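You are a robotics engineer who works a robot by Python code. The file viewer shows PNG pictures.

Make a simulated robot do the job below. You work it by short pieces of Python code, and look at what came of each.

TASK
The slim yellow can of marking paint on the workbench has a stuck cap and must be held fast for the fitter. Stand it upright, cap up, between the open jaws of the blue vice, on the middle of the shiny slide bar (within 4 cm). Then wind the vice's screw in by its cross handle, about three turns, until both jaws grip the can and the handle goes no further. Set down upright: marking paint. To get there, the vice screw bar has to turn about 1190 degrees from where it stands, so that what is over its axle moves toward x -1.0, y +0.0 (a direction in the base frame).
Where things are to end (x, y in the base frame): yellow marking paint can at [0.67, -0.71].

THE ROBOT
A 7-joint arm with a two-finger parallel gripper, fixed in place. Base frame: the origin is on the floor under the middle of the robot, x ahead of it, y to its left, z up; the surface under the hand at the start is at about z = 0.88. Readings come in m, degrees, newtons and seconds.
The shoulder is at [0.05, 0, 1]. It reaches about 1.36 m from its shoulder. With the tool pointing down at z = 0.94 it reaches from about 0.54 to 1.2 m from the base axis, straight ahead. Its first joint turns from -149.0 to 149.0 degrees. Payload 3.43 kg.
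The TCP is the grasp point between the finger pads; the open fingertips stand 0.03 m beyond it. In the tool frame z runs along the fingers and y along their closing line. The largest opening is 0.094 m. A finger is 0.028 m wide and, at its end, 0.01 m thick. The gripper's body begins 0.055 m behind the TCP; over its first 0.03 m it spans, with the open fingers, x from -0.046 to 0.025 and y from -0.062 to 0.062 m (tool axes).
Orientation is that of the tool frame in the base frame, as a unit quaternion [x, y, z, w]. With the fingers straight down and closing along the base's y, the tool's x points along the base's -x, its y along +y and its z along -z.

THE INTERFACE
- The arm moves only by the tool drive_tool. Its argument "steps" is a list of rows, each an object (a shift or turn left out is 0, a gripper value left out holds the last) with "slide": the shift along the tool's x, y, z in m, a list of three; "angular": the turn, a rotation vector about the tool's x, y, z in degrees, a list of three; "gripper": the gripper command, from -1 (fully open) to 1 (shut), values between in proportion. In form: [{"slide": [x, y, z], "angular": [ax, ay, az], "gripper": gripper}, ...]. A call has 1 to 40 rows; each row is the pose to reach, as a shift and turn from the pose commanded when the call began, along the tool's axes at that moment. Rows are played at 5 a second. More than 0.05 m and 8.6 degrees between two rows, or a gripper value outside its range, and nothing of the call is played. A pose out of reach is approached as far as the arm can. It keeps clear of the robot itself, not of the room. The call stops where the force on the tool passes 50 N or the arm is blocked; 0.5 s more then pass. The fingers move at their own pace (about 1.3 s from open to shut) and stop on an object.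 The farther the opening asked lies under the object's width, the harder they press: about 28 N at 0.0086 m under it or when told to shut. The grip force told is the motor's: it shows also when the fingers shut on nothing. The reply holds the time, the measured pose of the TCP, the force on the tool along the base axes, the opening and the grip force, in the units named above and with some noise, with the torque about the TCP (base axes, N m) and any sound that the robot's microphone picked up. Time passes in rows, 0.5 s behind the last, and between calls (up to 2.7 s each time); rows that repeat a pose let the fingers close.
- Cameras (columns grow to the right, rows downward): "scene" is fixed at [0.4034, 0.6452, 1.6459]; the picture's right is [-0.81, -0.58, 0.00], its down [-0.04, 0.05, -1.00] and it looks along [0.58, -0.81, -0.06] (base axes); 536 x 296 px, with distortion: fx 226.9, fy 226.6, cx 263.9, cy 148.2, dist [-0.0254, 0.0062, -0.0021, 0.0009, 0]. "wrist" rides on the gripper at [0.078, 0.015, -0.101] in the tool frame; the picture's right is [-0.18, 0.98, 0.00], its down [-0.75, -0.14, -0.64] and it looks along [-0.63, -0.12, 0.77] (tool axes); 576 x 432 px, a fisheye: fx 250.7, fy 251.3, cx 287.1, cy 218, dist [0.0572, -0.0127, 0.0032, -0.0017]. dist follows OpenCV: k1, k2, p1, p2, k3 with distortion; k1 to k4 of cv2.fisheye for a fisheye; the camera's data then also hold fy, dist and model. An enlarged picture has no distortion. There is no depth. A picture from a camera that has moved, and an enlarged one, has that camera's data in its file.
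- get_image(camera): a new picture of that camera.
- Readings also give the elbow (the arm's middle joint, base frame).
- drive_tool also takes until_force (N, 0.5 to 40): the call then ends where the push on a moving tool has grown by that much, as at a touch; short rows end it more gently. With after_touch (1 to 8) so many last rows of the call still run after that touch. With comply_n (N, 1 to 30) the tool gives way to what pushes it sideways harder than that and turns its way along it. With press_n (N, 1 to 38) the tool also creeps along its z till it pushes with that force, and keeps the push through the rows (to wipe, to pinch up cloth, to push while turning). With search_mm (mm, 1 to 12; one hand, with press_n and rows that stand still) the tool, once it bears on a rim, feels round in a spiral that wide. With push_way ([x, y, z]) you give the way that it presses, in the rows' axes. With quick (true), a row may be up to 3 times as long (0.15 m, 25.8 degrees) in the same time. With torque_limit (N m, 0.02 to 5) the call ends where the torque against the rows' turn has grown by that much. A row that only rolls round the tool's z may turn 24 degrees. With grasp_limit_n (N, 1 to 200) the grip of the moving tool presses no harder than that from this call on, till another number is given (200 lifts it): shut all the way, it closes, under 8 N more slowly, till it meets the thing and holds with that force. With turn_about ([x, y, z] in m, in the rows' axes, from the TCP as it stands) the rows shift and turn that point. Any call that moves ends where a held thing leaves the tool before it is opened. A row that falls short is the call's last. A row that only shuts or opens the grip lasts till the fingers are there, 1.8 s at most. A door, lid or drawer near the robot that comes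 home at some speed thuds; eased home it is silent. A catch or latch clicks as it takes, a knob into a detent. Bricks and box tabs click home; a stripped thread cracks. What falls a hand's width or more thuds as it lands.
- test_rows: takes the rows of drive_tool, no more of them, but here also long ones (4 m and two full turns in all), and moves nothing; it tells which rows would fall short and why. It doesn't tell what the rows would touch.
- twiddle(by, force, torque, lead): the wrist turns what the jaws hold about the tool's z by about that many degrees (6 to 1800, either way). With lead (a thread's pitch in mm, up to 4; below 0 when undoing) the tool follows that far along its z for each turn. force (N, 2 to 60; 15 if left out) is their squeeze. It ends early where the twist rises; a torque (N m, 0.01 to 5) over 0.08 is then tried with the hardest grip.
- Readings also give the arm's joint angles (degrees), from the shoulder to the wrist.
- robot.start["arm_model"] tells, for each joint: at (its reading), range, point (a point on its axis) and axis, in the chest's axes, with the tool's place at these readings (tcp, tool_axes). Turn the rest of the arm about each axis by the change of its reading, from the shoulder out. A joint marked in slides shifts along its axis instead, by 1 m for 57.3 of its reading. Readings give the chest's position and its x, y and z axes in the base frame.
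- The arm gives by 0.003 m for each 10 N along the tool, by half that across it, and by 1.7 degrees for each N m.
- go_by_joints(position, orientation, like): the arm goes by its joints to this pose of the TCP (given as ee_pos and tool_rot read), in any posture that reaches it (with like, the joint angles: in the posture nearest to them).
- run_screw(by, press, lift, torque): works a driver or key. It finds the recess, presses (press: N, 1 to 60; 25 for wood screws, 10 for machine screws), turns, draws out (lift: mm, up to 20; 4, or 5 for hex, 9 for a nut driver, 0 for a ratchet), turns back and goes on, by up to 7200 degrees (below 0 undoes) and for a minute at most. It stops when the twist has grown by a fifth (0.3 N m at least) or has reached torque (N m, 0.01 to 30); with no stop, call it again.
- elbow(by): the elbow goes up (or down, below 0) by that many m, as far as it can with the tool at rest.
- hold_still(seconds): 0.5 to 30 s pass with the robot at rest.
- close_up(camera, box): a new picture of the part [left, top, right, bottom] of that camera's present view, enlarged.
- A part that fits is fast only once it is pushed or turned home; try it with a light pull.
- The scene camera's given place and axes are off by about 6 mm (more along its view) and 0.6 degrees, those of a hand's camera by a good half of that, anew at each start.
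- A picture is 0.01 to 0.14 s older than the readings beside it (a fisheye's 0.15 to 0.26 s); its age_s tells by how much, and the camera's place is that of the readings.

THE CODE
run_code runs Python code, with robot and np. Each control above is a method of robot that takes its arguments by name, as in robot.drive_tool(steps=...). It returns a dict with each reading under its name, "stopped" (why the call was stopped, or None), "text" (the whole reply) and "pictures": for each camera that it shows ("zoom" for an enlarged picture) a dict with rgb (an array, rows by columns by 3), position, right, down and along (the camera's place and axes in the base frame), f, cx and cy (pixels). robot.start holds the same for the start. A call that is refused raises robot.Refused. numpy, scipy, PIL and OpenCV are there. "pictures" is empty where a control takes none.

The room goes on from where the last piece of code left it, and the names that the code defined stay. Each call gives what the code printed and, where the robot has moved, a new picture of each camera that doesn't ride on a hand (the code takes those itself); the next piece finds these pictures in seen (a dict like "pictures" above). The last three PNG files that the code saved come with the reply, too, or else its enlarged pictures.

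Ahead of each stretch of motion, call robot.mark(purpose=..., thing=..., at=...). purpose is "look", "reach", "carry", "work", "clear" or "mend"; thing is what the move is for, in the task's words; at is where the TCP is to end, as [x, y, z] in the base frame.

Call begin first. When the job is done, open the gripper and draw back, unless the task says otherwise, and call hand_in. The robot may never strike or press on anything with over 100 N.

Request:
begin()

```text
The code runs in /workdir/runs/start0.
time_s: 0.0
ee_pos: [0.1458, -0.9774, 1.1633]
tool_rot: [-0.001, 1.0, 0.0, 0.001]
contact_force: [1.0, 0.1, -0.3]
wrist_torque: [0.0, -0.04, -0.06]
grip_width: 0.094
finger_force: 0.0
joint angles: [84.4, 110.3, 14.3, 17.0, 0.0, -110.3, -84.4]
elbow: [0.1362, -0.8856, 1.326]
chest position: [0.0002, 0.0011, 0.9998]
chest axes: [[1.0, 0.0, 0.0], [0.0, 1.0, 0.0], [0.0, 0.0, 1.0]]
at 0 s; pictures: scene
```

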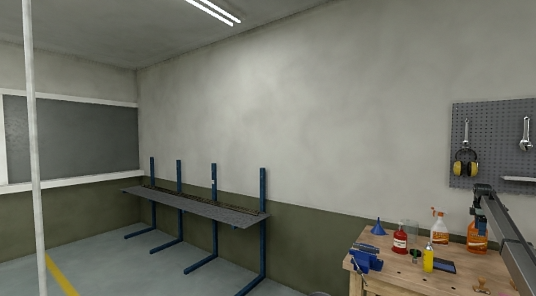

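```python
from PIL import Image
import cv2, json
print(robot.start.keys())
print(robot.start['arm_model'])
r=robot.close_up(camera="scene", box=[335,195,495,296])
z=r['pictures']['zoom']
print(r['text'], z['rgb'].shape, {k:v for k,v in z.items() if k!='rgb'})
Image.fromarray(z['rgb']).save('a.png')
r2=robot.close_up(camera="scene", box=[340,225,440,281])
z2=r2['pictures']['zoom']
Image.fromarray(z2['rgb']).save('b.png')
w=robot.get_image(camera='wrist')
print(w['text'])
w0=w['pictures']['wrist']
print({k:v for k,v in w0.items() if k!='rgb'})
Image.fromarray(w0['rgb']).save('c.png')
```

```text
dict_keys(['stopped', 'text', 'time_s', 'ee_pos', 'tool_rot', 'contact_force', 'wrist_torque', 'grip_width', 'finger_force', 'joint angles', 'elbow', 'chest position', 'chest axes', 'pictures', 'arm_model'])
{'at': [84.43, 110.32, 14.34, 17.0, -0.01, -110.32, -84.42], 'range': [[-147.0, 147.0], [38.0, 138.0], [0.0, 19.0], [0.0, 19.0], [-164.0, 164.0], [-115.0, 115.0], [-172.0, 172.0]], 'point': [[0.05, 0.0, -0.13], [0.05, 0.0, 0.0], [0.1074, -0.5882, 0.2189], [0.1363, -0.8838, 0.3288], [0.1363, -0.8838, 0.3288], [0.1454, -0.9771, 0.3636], [0.1454, -0.9771, 0.2986]], 'axis': [[0.0, 0.0, -1.0], [-0.9953, -0.0971, 0.0], [0.0911, -0.9333, 0.3473], [0.0911, -0.9333, 0.3473], [0.0911, -0.9333, 0.3473], [-0.9953, -0.0971, 0.0001], [-0.0001, 0.0, -1.0]], 'slides': [False, False, True, True, False, False, False], 'tcp': [0.1454, -0.9771, 0.1636], 'tool_axes': [[-1.0, 0.0001, 0.0001], [0.0001, 1.0, 0.0], [-0.0001, 0.0, -1.0]]}
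2.78 times; it has an f, cx and cy of its own (294, 536, 3) {'position': array([0.4034, 0.6452, 1.6459]), 'right': array([-0.8124, -0.583 ,  0.    ]), 'down': array([-0.0365,  0.0509, -0.998 ]), 'along': array([ 0.5819, -0.8109, -0.0626]), 'f': 631.2, 'cx': -160.7, 'cy': -131.1, 'age_s': 0.024}
taken
{'position': array([ 0.0672, -0.962 ,  1.2643]), 'right': array([1.844e-01, 9.829e-01, 2.000e-04]), 'down': array([ 0.7542, -0.1417,  0.6412]), 'along': array([ 0.6302, -0.1181, -0.7674]), 'f': 250.7, 'cx': 287.1, 'cy': 218.0, 'fy': 251.3, 'dist': array([ 0.0572, -0.0127,  0.0032, -0.0017]), 'model': 'fisheye', 'age_s': 0.178}
at 0 s; pictures: a.png, b.png, c.png
```

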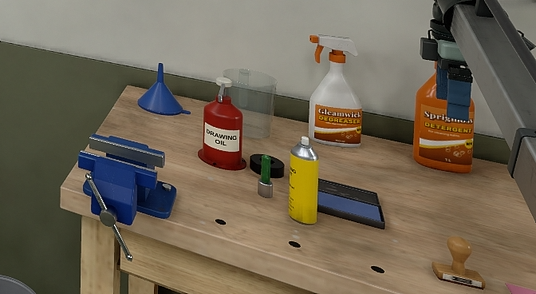

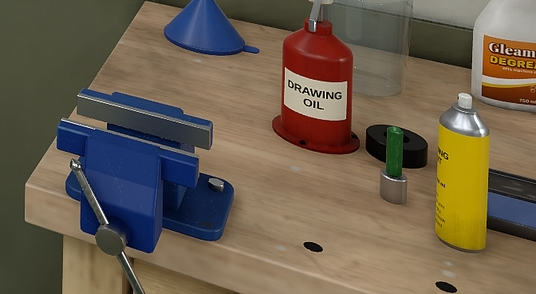

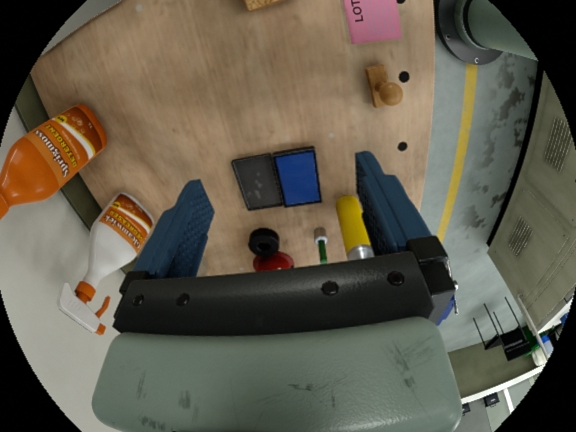

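```python
def zoom(cam,box,name,scale=2):
    r=robot.close_up(camera=cam, box=box)
    z=r['pictures']['zoom']
    im=Image.fromarray(z['rgb'])
    im=im.resize((im.width*scale,im.height*scale),Image.LANCZOS)
    im.save(name)
    print(name,r['text'],z['rgb'].shape,{k:(np.round(v,4)) for k,v in z.items() if k!='rgb'})
    return z
zv=zoom('scene',[338,235,400,294],'a.png')
zc=zoom('scene',[400,236,460,280],'b.png')
zw=zoom('wrist',[280,160,460,295],'c.png')
```

```text
a.png 4.78 times; it has an f, cx and cy of its own (294, 536, 3) {'position': array([0.4034, 0.6452, 1.6459]), 'right': array([-0.8124, -0.583 ,  0.    ]), 'down': array([-0.0365,  0.0509, -0.998 ]), 'along': array([ 0.5819, -0.8109, -0.0626]), 'f': np.float64(1083.8), 'cx': np.float64(-240.7), 'cy': np.float64(-418.8), 'age_s': np.float64(0.024)}
b.png 6.35 times; it has an f, cx and cy of its own (294, 536, 3) {'position': array([0.4034, 0.6452, 1.6459]), 'right': array([-0.8124, -0.583 ,  0.    ]), 'down': array([-0.0365,  0.0509, -0.998 ]), 'along': array([ 0.5819, -0.8109, -0.0626]), 'f': np.float64(1439.8), 'cx': np.float64(-804.2), 'cy': np.float64(-566.4), 'age_s': np.float64(0.024)}
c.png 2.69 times; it has an f, cx and cy of its own (576, 576, 3) {'position': array([ 0.0672, -0.962 ,  1.2643]), 'right': array([1.844e-01, 9.829e-01, 2.000e-04]), 'down': array([ 0.7542, -0.1417,  0.6412]), 'along': array([ 0.6302, -0.1181, -0.7674]), 'f': np.float64(674.2), 'cx': np.float64(19.4), 'cy': np.float64(256.0), 'age_s': np.float64(0.178)}
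at 0 s; pictures: a.png, b.png, c.png
```

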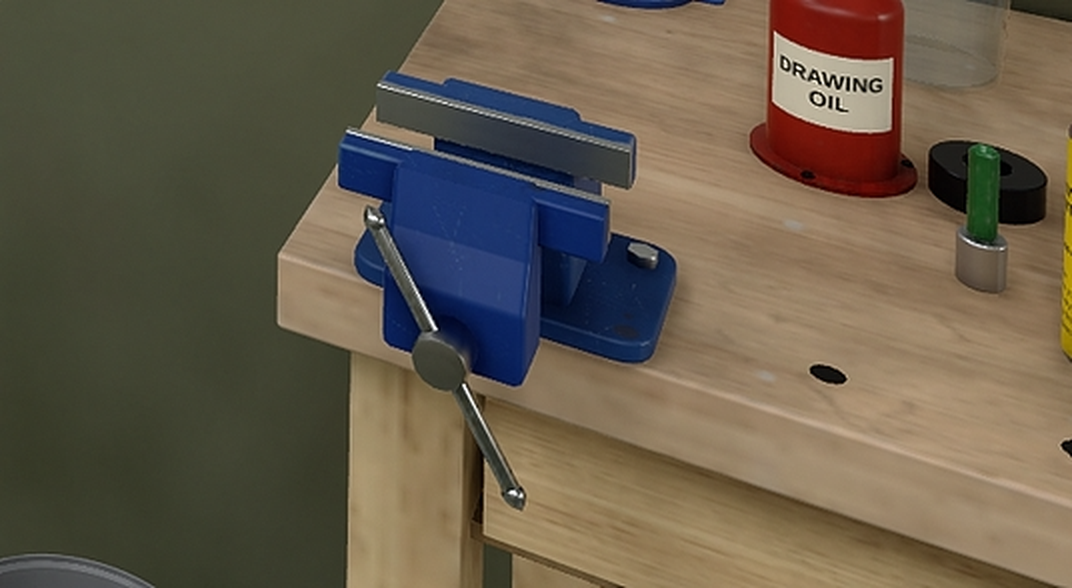

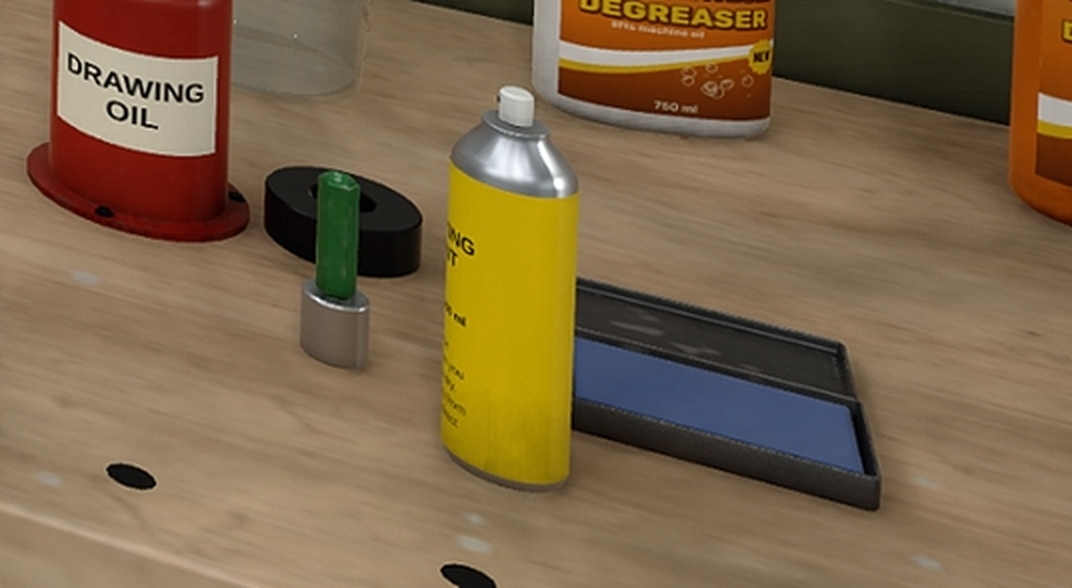

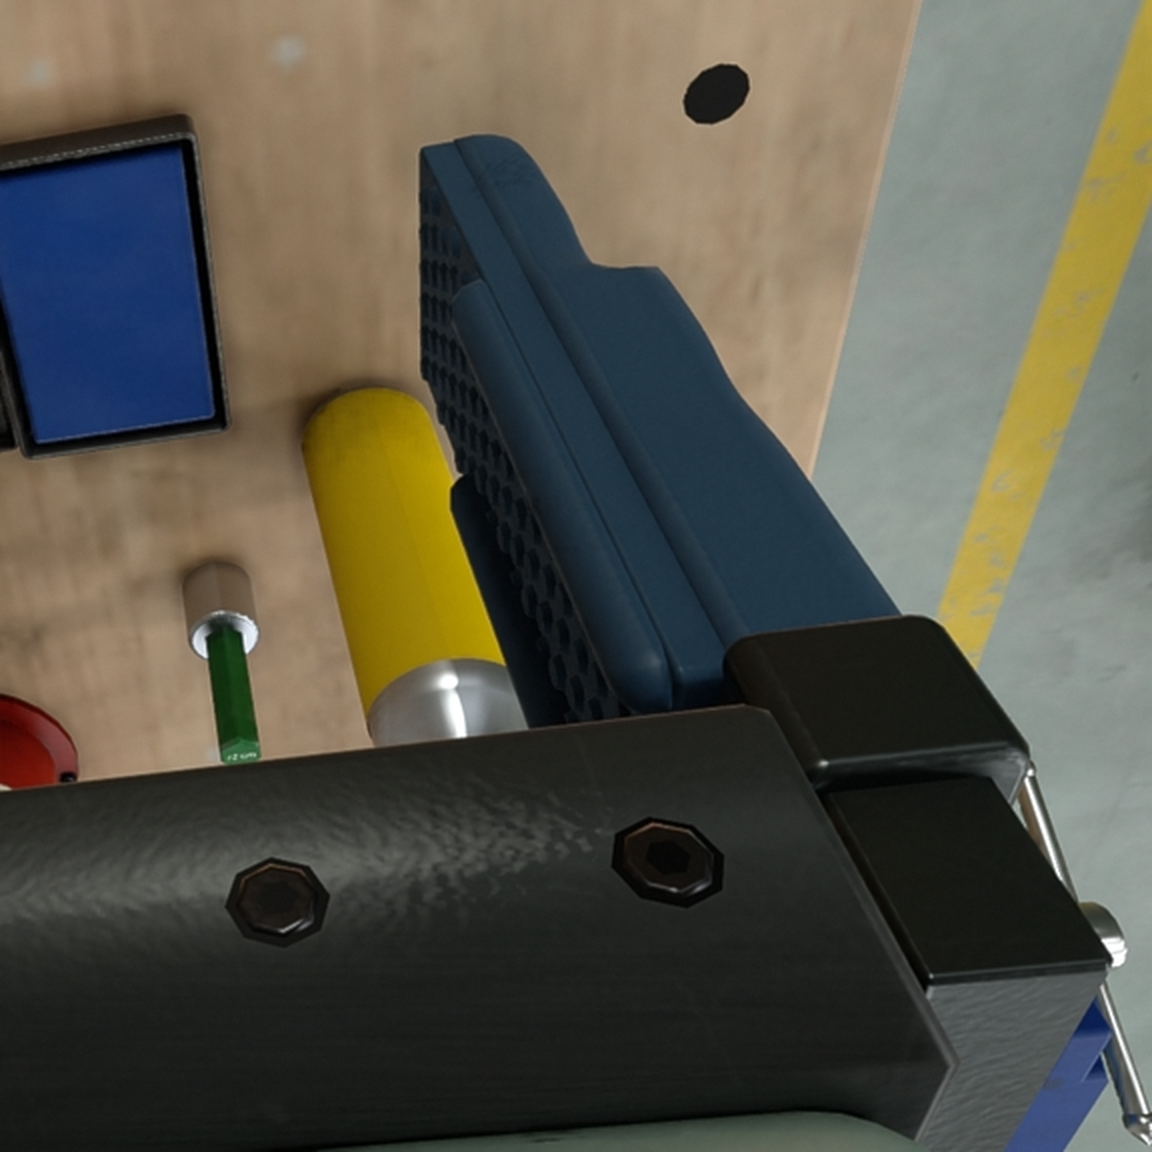

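```python
from scipy.spatial.transform import Rotation as R
def ray(c,u,v,s=1):
    u=(u+0.5)/s-0.5; v=(v+0.5)/s-0.5
    fx=c['f']; fy=c.get('fy',fx)
    if c.get('dist') is not None:
        K=np.array([[fx,0,c['cx']],[0,fy,c['cy']],[0,0,1.]])
        p=np.array([[[u,v]]],float)
        if c.get('model')=='fisheye': x,y=cv2.fisheye.undistortPoints(p,K,np.array(c['dist'],float))[0,0]
        else: x,y=cv2.undistortPoints(p,K,np.array(c['dist'],float))[0,0]
    else: x=(u-c['cx'])/fx; y=(v-c['cy'])/fy
    d=x*np.array(c['right'])+y*np.array(c['down'])+np.array(c['along'])
    return np.array(c['position'],float),d/np.linalg.norm(d)
def onplane(r,ax,val):
    o,d=r; return o+d*(val-o[ax])/d[ax]
def tri(*rs):
    A=np.zeros((3,3));b=np.zeros(3)
    for o,d in rs:
        M=np.eye(3)-np.outer(d,d);A+=M;b+=M@o
    p=np.linalg.solve(A,b)
    return p,[round(float(np.linalg.norm(np.cross(p-o,d))),4) for o,d in rs]
def proj(c,P,s=1):
    P=np.atleast_2d(P)-np.array(c['position'])
    q=np.stack([P@c['right'],P@c['down'],P@c['along']],1)
    fx=c['f']; fy=c.get('fy',fx)
    K=np.array([[fx,0,c['cx']],[0,fy,c['cy']],[0,0,1.]])
    if c.get('dist') is not None:
        if c.get('model')=='fisheye': uv=cv2.fisheye.projectPoints(q[None],np.zeros(3),np.zeros(3),K,np.array(c['dist'],float))[0][0]
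        else: uv=cv2.projectPoints(q,np.zeros(3),np.zeros(3),K,np.array(c['dist'],float))[0][:,0]
    else: uv=np.stack([fx*q[:,0]/q[:,2]+c['cx'],fy*q[:,1]/q[:,2]+c['cy']],1)
    return (uv+0.5)*s-0.5
np.set_printoptions(precision=4,suppress=True)
print('green top',tri(ray(zc,339,180,2),ray(zw,240,754,2)))
print('hub',tri(ray(zv,438,362,2),ray(zw,1122,940,2)))
print('top ball',tri(ray(zv,373,217,2),ray(zw,1138,1128,2)))
print('pad corner',tri(ray(zc,879,478,2),ray(zw,195,130,2)))
for n,p in [('hole',(131,476)),('hole',(468,578)),('can bottom l',(442,440)),('can bottom r',(570,470)),('can bottom f',(510,488))]:
    print(n,onplane(ray(zc,*p,2),2,0.88))
print('hole w',onplane(ray(zw,716,94,2),2,0.88),onplane(ray(w0,404,76),2,0.88))
for p in [(303,440),(365,387),(430,420)]:
    print('can w',onplane(ray(zw,*p,2),2,0.88))
for p in [(279,252),(1072,505),(445,0)]:
    print('bench',onplane(ray(zv,*p,2),2,0.88))
for p in [(920,0),(815,475)]:
    print('bench w',onplane(ray(zw,*p,2),2,0.88))
```

```text
green top (array([ 0.431 , -0.9576,  0.9528]), [0.0098, 0.0098])
hub (array([ 0.6683, -0.5853,  0.9206]), [0.0098, 0.0098])
top ball (array([ 0.7081, -0.6034,  0.9829]), [0.0108, 0.0108])
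pad corner (array([ 0.2363, -0.9458,  0.8816]), [0.0069, 0.0069])
hole [ 0.491  -0.7563  0.88  ]
hole [ 0.3737 -0.7583  0.88  ]
can bottom l [ 0.3828 -0.8653  0.88  ]
can bottom r [ 0.3379 -0.8713  0.88  ]
can bottom f [ 0.359  -0.8409  0.88  ]
hole w [ 0.2615 -0.7953  0.88  ] [ 0.1404 -0.7953  0.88  ]
can w [ 0.3671 -0.9228  0.88  ]
can w [ 0.3481 -0.9004  0.88  ]
can w [ 0.3665 -0.8784  0.88  ]
bench [ 0.7819 -0.6987  0.88  ]
bench [ 0.3778 -0.702   0.88  ]
bench [ 0.7808 -1.1332  0.88  ]
bench w [ 0.2436 -0.7424  0.88  ]
bench w [ 0.4173 -0.7411  0.88  ]
at 0 s; pictures: none, as the robot has not moved
```

```python
zs2=zoom('scene',[405,246,495,296],'a.png')
zw2=zoom('wrist',[310,10,450,160],'b.png')
zw3=zoom('wrist',[220,135,350,270],'c.png')
```

```text
a.png 5.53 times; it has an f, cx and cy of its own (294, 536, 3) {'position': array([0.4034, 0.6452, 1.6459]), 'right': array([-0.8124, -0.583 ,  0.    ]), 'down': array([-0.0365,  0.0509, -0.998 ]), 'along': array([ 0.5819, -0.8109, -0.0626]), 'f': np.float64(1255.3), 'cx': np.float64(-782.4), 'cy': np.float64(-550.9), 'age_s': np.float64(0.024)}
b.png 2.28 times; it has an f, cx and cy of its own (576, 576, 3) {'position': array([ 0.0672, -0.962 ,  1.2643]), 'right': array([0.1844, 0.9829, 0.0002]), 'down': array([ 0.7542, -0.1417,  0.6412]), 'along': array([ 0.6302, -0.1181, -0.7674]), 'f': np.float64(572.6), 'cx': np.float64(-17.6), 'cy': np.float64(710.2), 'age_s': np.float64(0.178)}
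c.png 4.09 times; it has an f, cx and cy of its own (576, 576, 3) {'position': array([ 0.0672, -0.962 ,  1.2643]), 'right': array([0.1844, 0.9829, 0.0002]), 'down': array([ 0.7542, -0.1417,  0.6412]), 'along': array([ 0.6302, -0.1181, -0.7674]), 'f': np.float64(1025.4), 'cx': np.float64(297.1), 'cy': np.float64(356.4), 'age_s': np.float64(0.178)}
at 0 s; pictures: a.png, b.png, c.png
```

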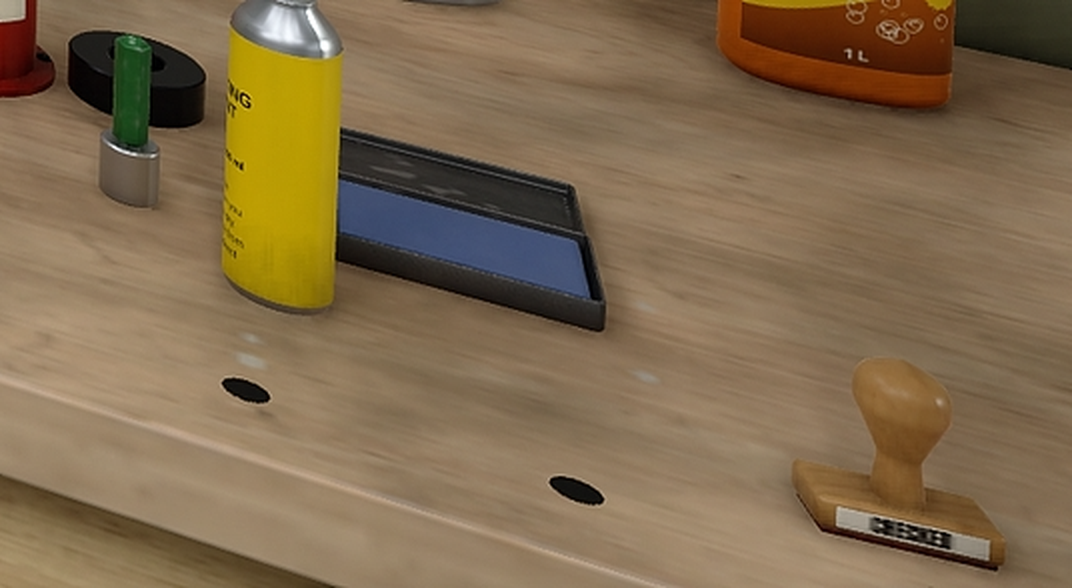

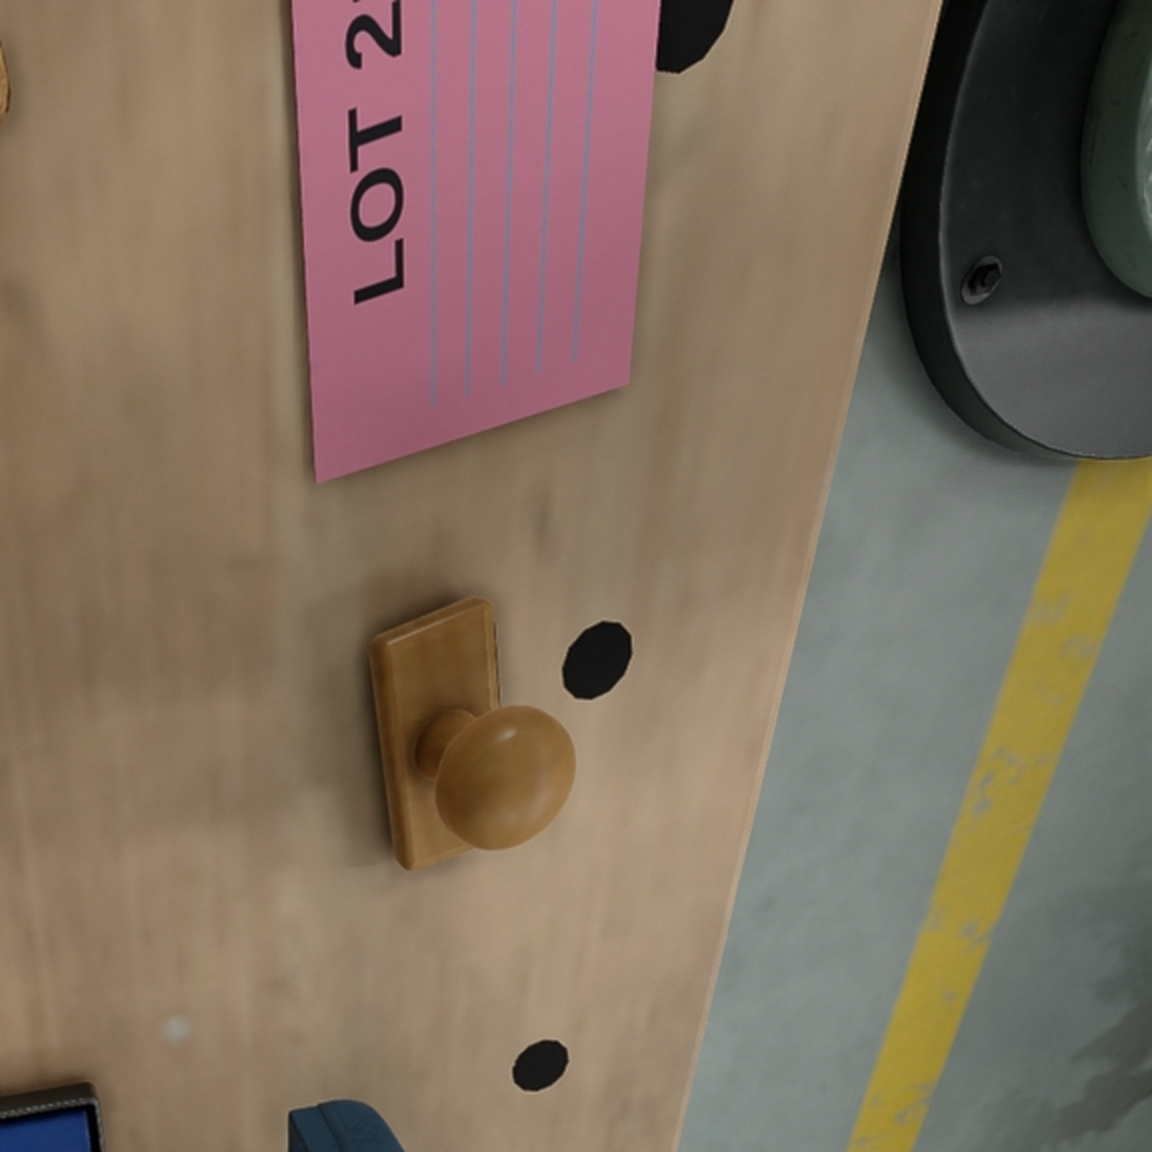

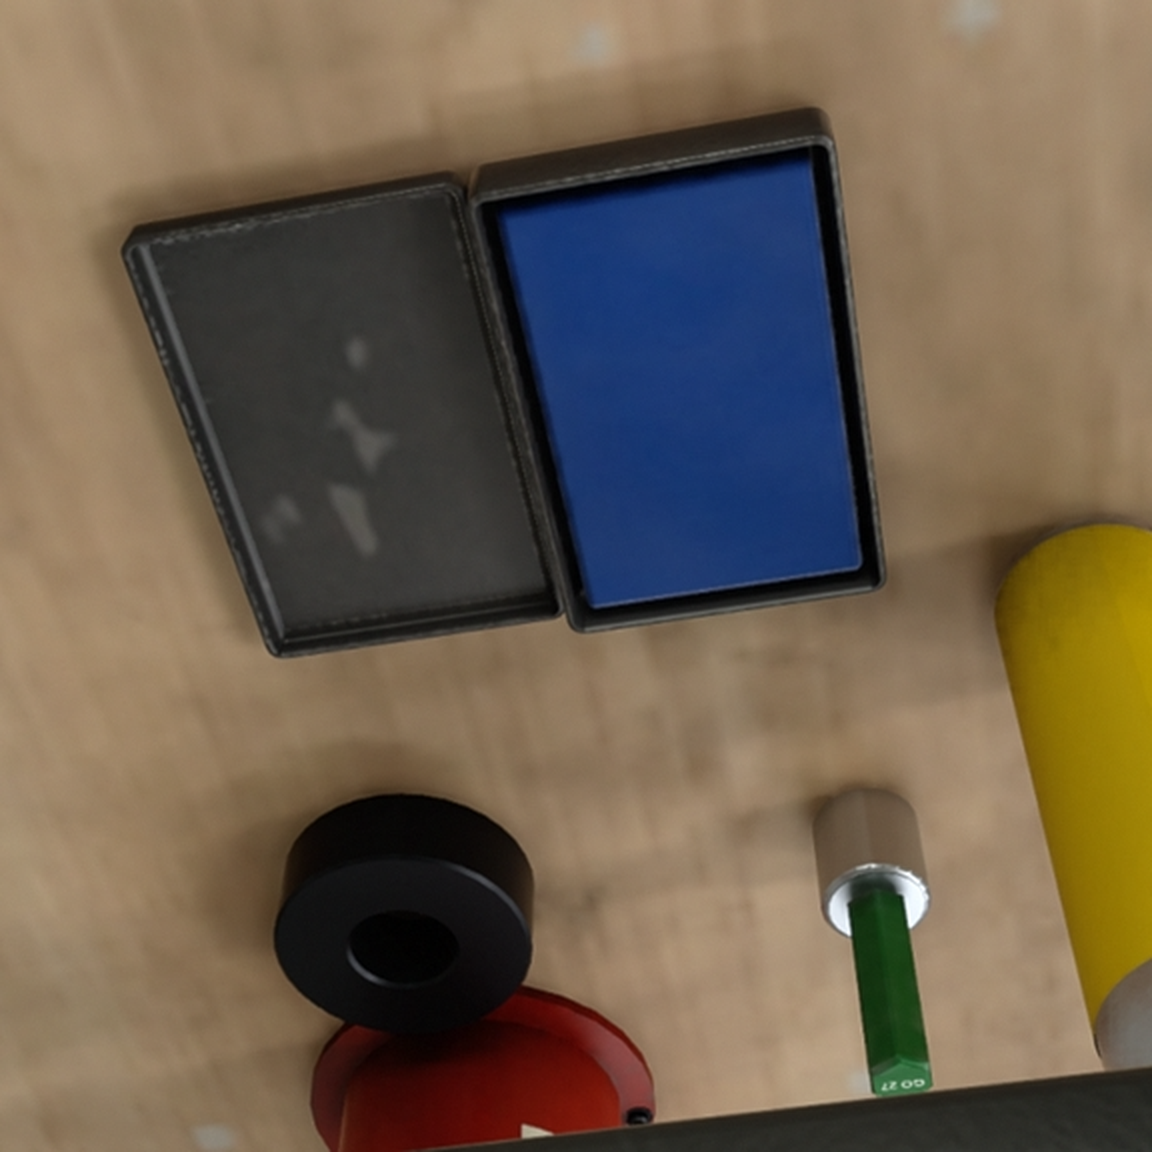

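```python
from scipy.optimize import least_squares
def is_scene(c): return np.linalg.norm(np.array(c['position'])-[0.4034,0.6452,1.6459])<1e-3
def corr(c,x):
    p=x[:6] if is_scene(c) else x[6:12]
    M=np.stack([c['right'],c['down'],c['along']],1)
    U,_,Vt=np.linalg.svd(M); M=U@Vt
    M2=M@R.from_rotvec(p[3:]).as_matrix()
    d={k:v for k,v in c.items()}
    d['position']=np.array(c['position'])+M@p[:3]
    d['right'],d['down'],d['along']=M2.T
    return d
obs={
 'green':[(zc,339,180),(zw3,901,1078)],
 'ball':[(zv,373,217),(zw,1138,1128)],
 'h3':[(zs2,577,490),(zw2,540.5,1065.5),(zw,716.5,94)],
 'h2':[(zw2,597.5,660)],
 'h4':[(zs2,246,390)],
 'h5':[(zc,131,476),(zv,828,374)],
 'sp1':[(zs2,645,376),(zw3,972,14),(zw2,177,1029)],
 'sp2':[(zs2,645,307),(zw3,594,46)],
 'ring':[(zc,343,199),(zw3,403,946)],
 'bolt':[(zc,104,212),(zw3,640,1117)],
 'padc':[(zc,879,478),(zw3,832,140)],
 'lidc':[(zc,845,342),(zw3,127,246)],
 'stamp':[(zs2,901,394),(zw2,505,777)],
}
onb={'h2','h3','h4','h5','sp1','sp2'}
def BA(obs,extra=None,verbose=True):
    names=list(obs)
    P0=[]
    for n in names:
        rs=[ray(c,u,v,2) for c,u,v in obs[n]]
        P0.append(onplane(rs[0],2,0.88) if n in onb else tri(*rs)[0])
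    def res(x):
        out=list(x[0:3]/0.006)+list(x[3:6]/np.radians(0.6))+list(x[6:9]/0.003)+list(x[9:12]/np.radians(0.35))+[(x[12]-0.88)/0.004]
        P={n:x[13+3*i:16+3*i] for i,n in enumerate(names)}
        for n in names:
            for c,u,v in obs[n]:
                out+=list((proj(corr(c,x),P[n],2)[0]-[u,v])/2.0)
            if n in onb: out.append((P[n][2]-x[12])/0.0003)
        hs=[P[k] for k in ('h2','h3','h4','h5')]
        for i in range(2): out+=list((hs[i]-2*hs[i+1]+hs[i+2])[:2]/0.0005)
        if extra: out+=extra(P,x)
        return np.array(out)
    s=least_squares(res,np.r_[np.zeros(12),0.88,np.ravel(P0)],x_scale=0.003)
    x=s.x; P={n:x[13+3*i:16+3*i] for i,n in enumerate(names)}
    sd=np.sqrt(np.diag(np.linalg.inv(s.jac.T@s.jac)))
    if verbose:
        print('cost',s.cost,'scene',x[:3],np.degrees(x[3:6]),'wrist',x[6:9],np.degrees(x[9:12]),'zb',x[12])
        for i,n in enumerate(names): print(n,P[n],sd[13+3*i:16+3*i],[np.round(proj(corr(c,x),P[n],2)[0]-[u,v],1).tolist() for c,u,v in obs[n]])
    return x,P
X,P=BA(obs)
zb=X[12]
V=corr(zv,X);C=corr(zc,X);W=corr(zw,X)
print('hub',tri(ray(V,438,362,2),ray(W,1122,940,2)))
# can: silhouette fit
def cyl_res(p,L):
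    out=[]
    for c,u,v in L:
        o,d=ray(c,u,v,2); n=np.array([-d[1],d[0]]);n/=np.linalg.norm(n)
        out.append(abs((p[:2]-o[:2])@n)-p[2])
    return out
L=[(C,450,175),(C,442,430),(C,579,200),(C,570,465),(W,304,450),(W,366,715),(W,444,440),(W,500,650)]
s=least_squares(cyl_res,[0.368,-0.897,0.023],args=(L,));print('can',s.x,s.fun)
can=s.x
print('top',onplane(ray(C,517,92,2),1,can[1]),'shoulder',onplane(ray(C,514,173,2),1,can[1]),'bottom',onplane(ray(C,506,460,2),1,can[1]))
```

```text
cost 3.102046140842185 scene [ 0.0006 -0.004   0.0016] [ 0.6407 -0.0529  0.118 ] wrist [ 0.0004 -0.0003 -0.    ] [-0.0176 -0.1778 -0.2476] zb 0.8785622941277059
green [ 0.4325 -0.961   0.9623] [0.0036 0.0038 0.0029] [[0.2, 0.4], [-0.0, 0.2]]
ball [ 0.7101 -0.6081  0.9901] [0.004  0.0045 0.0032] [[-0.2, -0.8], [0.2, -0.7]]
h3 [ 0.261  -0.7962  0.8786] [0.0033 0.0035 0.0028] [[-0.8, 0.2], [0.2, -0.4], [0.2, -0.4]]
h2 [ 0.141  -0.7963  0.8786] [0.0032 0.0036 0.0028] [[-0.3, -0.0]]
h4 [ 0.381  -0.7961  0.8786] [0.0034 0.0037 0.0028] [[-0.2, -0.0]]
h5 [ 0.501  -0.7959  0.8785] [0.0036 0.0042 0.0028] [[0.1, -0.1], [0.1, -0.5]]
sp1 [ 0.2257 -0.9198  0.8786] [0.0033 0.0035 0.0028] [[-0.0, -0.1], [0.4, -0.6], [-0.8, 1.1]]
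sp2 [ 0.2188 -0.9919  0.8785] [0.0034 0.0037 0.0029] [[-0.5, -0.8], [0.1, -0.4]]
ring [ 0.4325 -1.0812  0.9012] [0.0038 0.0043 0.0032] [[0.5, 1.1], [-0.1, 0.7]]
bolt [ 0.5324 -1.0368  0.8831] [0.004  0.0044 0.0033] [[0.3, 0.7], [-0.1, 0.5]]
padc [ 0.2386 -0.9495  0.8949] [0.0033 0.0036 0.003 ] [[-0.2, -0.1], [0.0, -0.1]]
lidc [ 0.2382 -1.0907  0.8888] [0.0035 0.0041 0.0033] [[-0.7, -0.8], [0.1, -0.6]]
stamp [ 0.1508 -0.8416  0.941 ] [0.0032 0.0033 0.0028] [[1.5, 0.5], [-0.1, 1.2]]
hub (array([ 0.67  , -0.5912,  0.9276]), [0.0004, 0.0004])
can [ 0.3681 -0.9025  0.0223] [ 0.0007  0.0003  0.0003  0.0007 -0.0007 -0.0003  0.0024 -0.0034]
top [ 0.3683 -0.9025  1.0462] shoulder [ 0.3683 -0.9025  1.0097] bottom [ 0.3674 -0.9025  0.88  ]
at 0 s; pictures: none, as the robot has not moved
```

```python
def sym(c,a,b,x0=0.670):
    f=lambda p: np.r_[proj(c,[x0+p[0],p[1],p[2]],2)[0]-a,proj(c,[x0-p[0],p[1],p[2]],2)[0]-b]
    s=least_squares(f,[0.06,-0.7,1.0]);return s.x,np.round(s.fun,1)
for x0 in (0.670,0.672):
    print('fixed top',sym(V,(378,83),(629,150),x0))
    print('fixed bot',sym(V,(377,121),(627,188),x0))
    print('mov top',sym(V,(347,128),(608,200),x0))
    print('mov front bot',sym(V,(384,340),(521,386),x0))
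print('balls',onplane(ray(V,373,217,2),1,-0.606),onplane(ray(V,513,497,2),1,-0.606))
zv2=zoom('scene',[345,240,392,266],'a.png')
zv3=zoom('scene',[340,254,390,290],'b.png')
zw4=zoom('wrist',[425,255,475,325],'c.png')
```

```text
fixed top (array([ 0.0704, -0.7386,  1.0068]), array([-0.1,  0.3,  0.1, -0.3]))
fixed bot (array([ 0.07  , -0.7368,  0.9841]), array([ 0.2, -0.7, -0.2,  0.7]))
mov top (array([ 0.0704, -0.6684,  1.0075]), array([ 0.1, -0.3, -0.1,  0.3]))
mov front bot (array([ 0.0363, -0.6227,  0.9118]), array([-0.1,  0.3,  0.1, -0.3]))
fixed top (array([ 0.0709, -0.7489,  1.002 ]), array([-0.1,  0.3,  0.1, -0.3]))
fixed bot (array([ 0.0705, -0.7471,  0.9791]), array([ 0.2, -0.7, -0.2,  0.7]))
mov top (array([ 0.0709, -0.6782,  1.0027]), array([ 0.1, -0.3, -0.1,  0.3]))
mov front bot (array([ 0.0366, -0.6322,  0.9062]), array([-0.1,  0.3,  0.1, -0.3]))
balls [ 0.7094 -0.606   0.9908] [ 0.6335 -0.606   0.8575]
a.png 10.83 times; it has an f, cx and cy of its own (294, 536, 3) {'position': array([0.4034, 0.6452, 1.6459]), 'right': array([-0.8124, -0.583 ,  0.    ]), 'down': array([-0.0365,  0.0509, -0.998 ]), 'along': array([ 0.5819, -0.8109, -0.0626]), 'f': np.float64(2456.2), 'cx': np.float64(-877.1), 'cy': np.float64(-1005.2), 'age_s': np.float64(0.024)}
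b.png 7.79 times; it has an f, cx and cy of its own (294, 536, 3) {'position': array([0.4034, 0.6452, 1.6459]), 'right': array([-0.8124, -0.583 ,  0.    ]), 'down': array([-0.0365,  0.0509, -0.998 ]), 'along': array([ 0.5819, -0.8109, -0.0626]), 'f': np.float64(1766.9), 'cx': np.float64(-529.6), 'cy': np.float64(-834.3), 'age_s': np.float64(0.024)}
c.png 6.02 times; it has an f, cx and cy of its own (576, 576, 3) {'position': array([ 0.0672, -0.962 ,  1.2643]), 'right': array([0.1844, 0.9829, 0.0002]), 'down': array([ 0.7542, -0.1417,  0.6412]), 'along': array([ 0.6302, -0.1181, -0.7674]), 'f': np.float64(1509.1), 'cx': np.float64(-891.3), 'cy': np.float64(-245.1), 'age_s': np.float64(0.178)}
at 0 s; pictures: a.png, b.png, c.png
```

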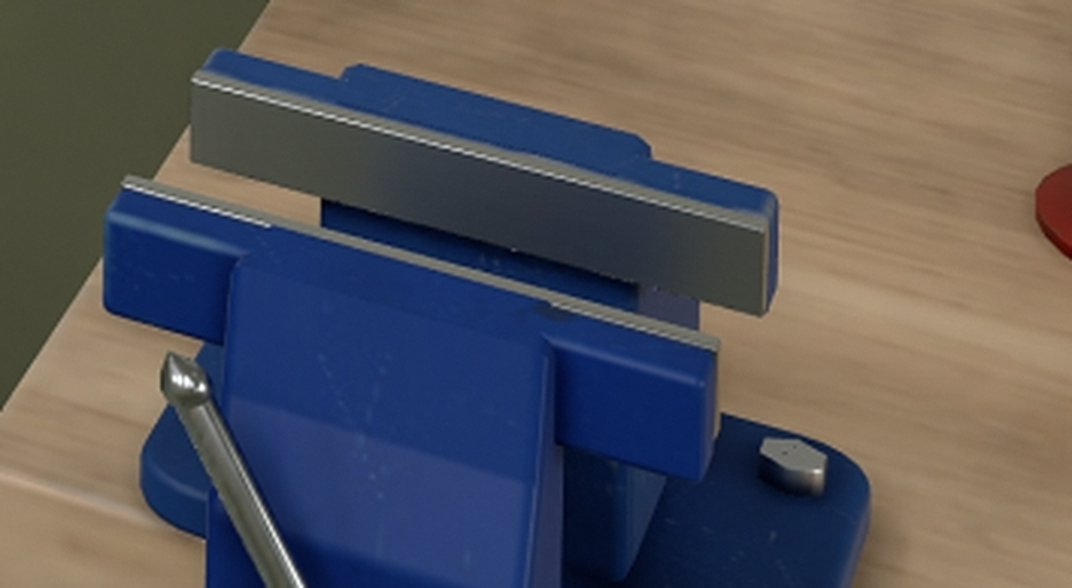

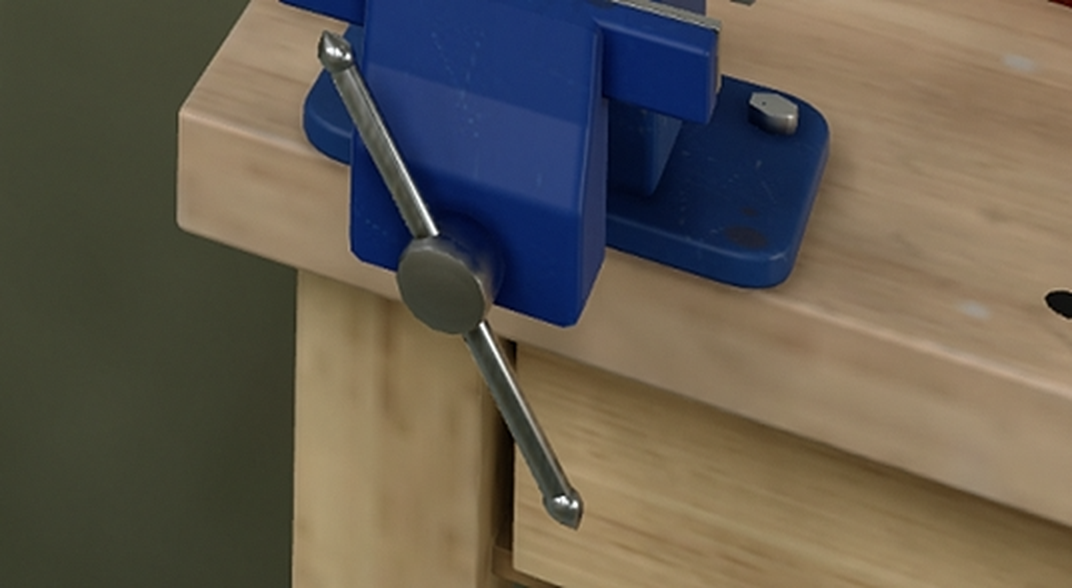

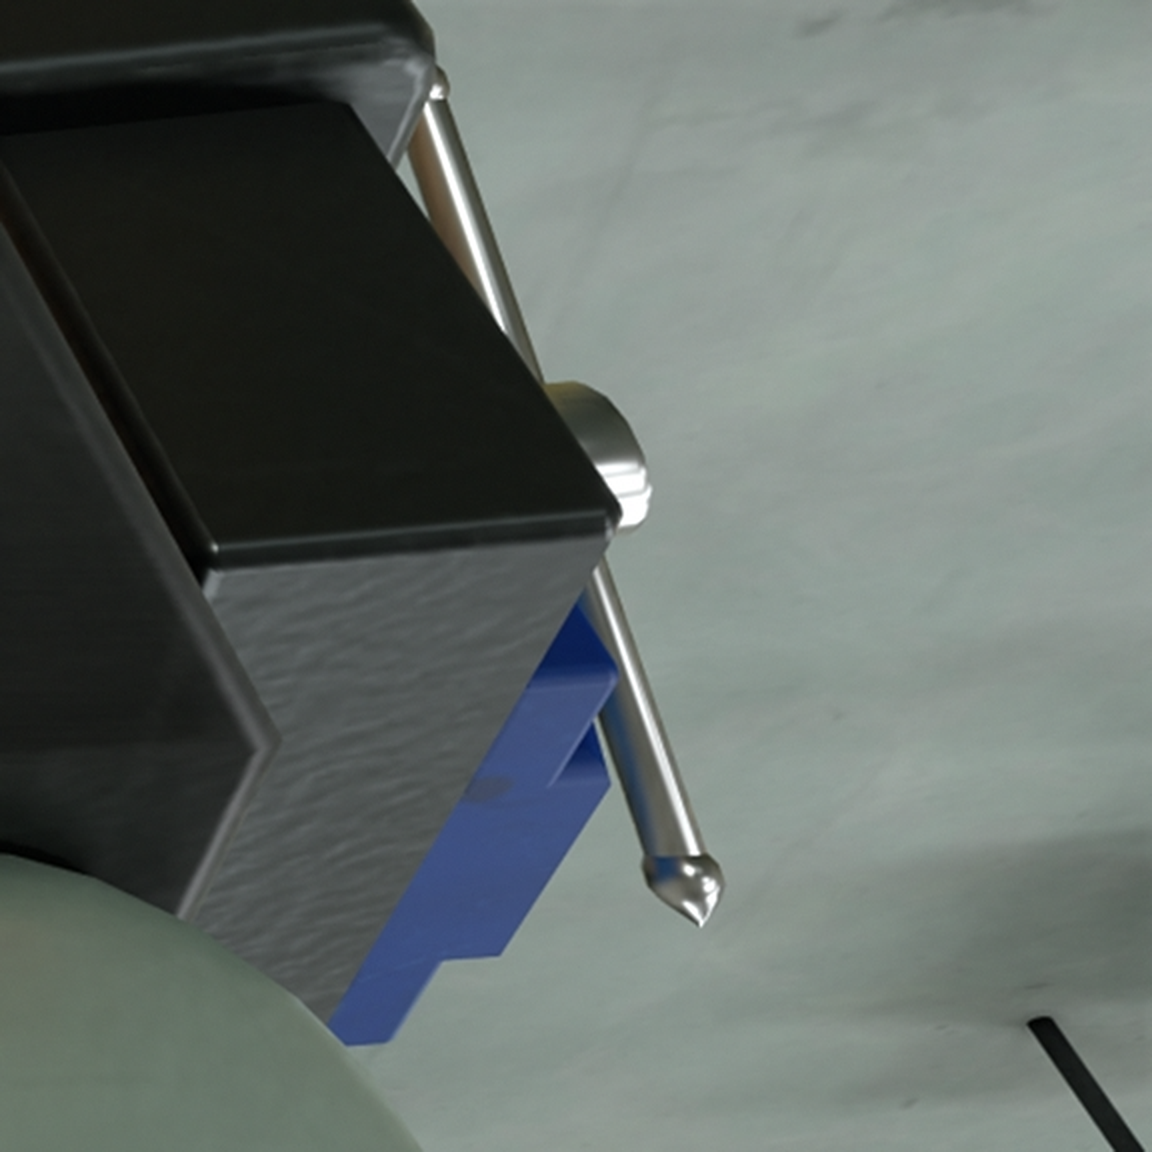

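```python
from scipy.spatial.transform import Slerp
from scipy.interpolate import CubicSpline
Rdown=R.from_quat([0,1,0,0])
cmd={'p':np.array([0.1455,-0.9772,1.1635]),'R':Rdown}
def rows_for(poses,grip=None):
    rows=[]
    for i,(p,Rr) in enumerate(poses):
        d={'slide':cmd['R'].inv().apply(np.array(p)-cmd['p']).tolist(),'angular':np.degrees((cmd['R'].inv()*Rr).as_rotvec()).tolist()}
        if grip is not None:
            g=grip[i] if hasattr(grip,'__len__') else grip
            if g is not None: d['gripper']=float(g)
        rows.append(d)
    return rows
def play(poses,grip=None,**kw):
    r=robot.drive_tool(steps=rows_for(poses,grip),**kw)
    if r['stopped'] is None:
        cmd['p']=np.array(poses[-1][0],float);cmd['R']=poses[-1][1]
    else:
        cmd['p']=np.array(r['ee_pos'],float);cmd['R']=R.from_quat(r['tool_rot'])
    print(r['text'])
    return r
def bez(ctrl,t):
    pts=[np.array(c,float) for c in ctrl]
    while len(pts)>1: pts=[(1-t)*a+t*b for a,b in zip(pts[:-1],pts[1:])]
    return pts[0]
def path(ctrl,R1=None,n=10):
    ctrl=[cmd['p']]+list(ctrl)
    R1=cmd['R'] if R1 is None else R1
    ts=np.linspace(0,1,400);Q=np.array([bez(ctrl,t) for t in ts])
    L=np.r_[0,np.cumsum(np.linalg.norm(np.diff(Q,axis=0),axis=1))]
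    sl=Slerp([0,1],R.concatenate([cmd['R'],R1]))
    out=[]
    for i in range(1,n+1):
        s=0.5-0.5*np.cos(np.pi*i/n)
        out.append((np.array([np.interp(s*L[-1],L,Q[:,k]) for k in range(3)]),sl(min(s,1.0))))
    return out
ps=path([[0.368,-0.9025,1.16],[0.368,-0.9025,1.10]],Rdown,11)
print(robot.test_rows(steps=rows_for(ps+[([0.368,-0.9025,1.005],Rdown),([0.368,-0.9025,1.18],Rdown),([0.67,-0.71,1.18],Rdown),([0.67,-0.71,1.06],Rdown)]))['text'])
robot.mark(purpose='reach',thing='yellow marking paint can',at=[0.368,-0.9025,1.005])
r=play(ps,-1)
w1=robot.get_image(camera='wrist')['pictures']['wrist']
Image.fromarray(w1['rgb']).resize((1152,864),Image.LANCZOS).save('a.png')
z1a=zoom('wrist',[200,100,380,280],'b.png')
z1b=zoom('wrist',[320,40,480,200],'c.png')
r1=r
```

```text
every row is in reach
time_s: 2.7
ee_pos: [0.3683, -0.902, 1.0993]
tool_rot: [-0.001, 1.0, 0.0, 0.001]
contact_force: [-0.3, 1.0, -0.9]
wrist_torque: [-0.02, 0.01, 0.0]
grip_width: 0.094
finger_force: 0.1
joint angles: [70.6, 107.4, 13.1, 15.6, 0.0, -107.4, -70.6]
elbow: [0.3371, -0.8129, 1.27]
joints allow a turn about the tool's z of: [240.0, -100.0]
chest position: [0.0002, 0.0011, 0.9998]
chest axes: [[1.0, 0.0, 0.0], [0.0, 1.0, 0.0], [0.0, 0.0, 1.0]]
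b.png 2.88 times; it has an f, cx and cy of its own (576, 576, 3) {'position': array([ 0.2898, -0.8878,  1.202 ]), 'right': array([0.1839, 0.983 , 0.0009]), 'down': array([ 0.753 , -0.1415,  0.6427]), 'along': array([ 0.6319, -0.1175, -0.7661]), 'f': np.float64(722.4), 'cx': np.float64(277.7), 'cy': np.float64(382.4), 'age_s': np.float64(0.184)}
c.png 2.27 times; it has an f, cx and cy of its own (576, 576, 3) {'position': array([ 0.2898, -0.8878,  1.202 ]), 'right': array([0.1839, 0.983 , 0.0009]), 'down': array([ 0.753 , -0.1415,  0.6427]), 'along': array([ 0.6319, -0.1175, -0.7661]), 'f': np.float64(568.2), 'cx': np.float64(-75.1), 'cy': np.float64(608.0), 'age_s': np.float64(0.184)}
at 3 s; pictures: scene, a.png, b.png, c.png
```

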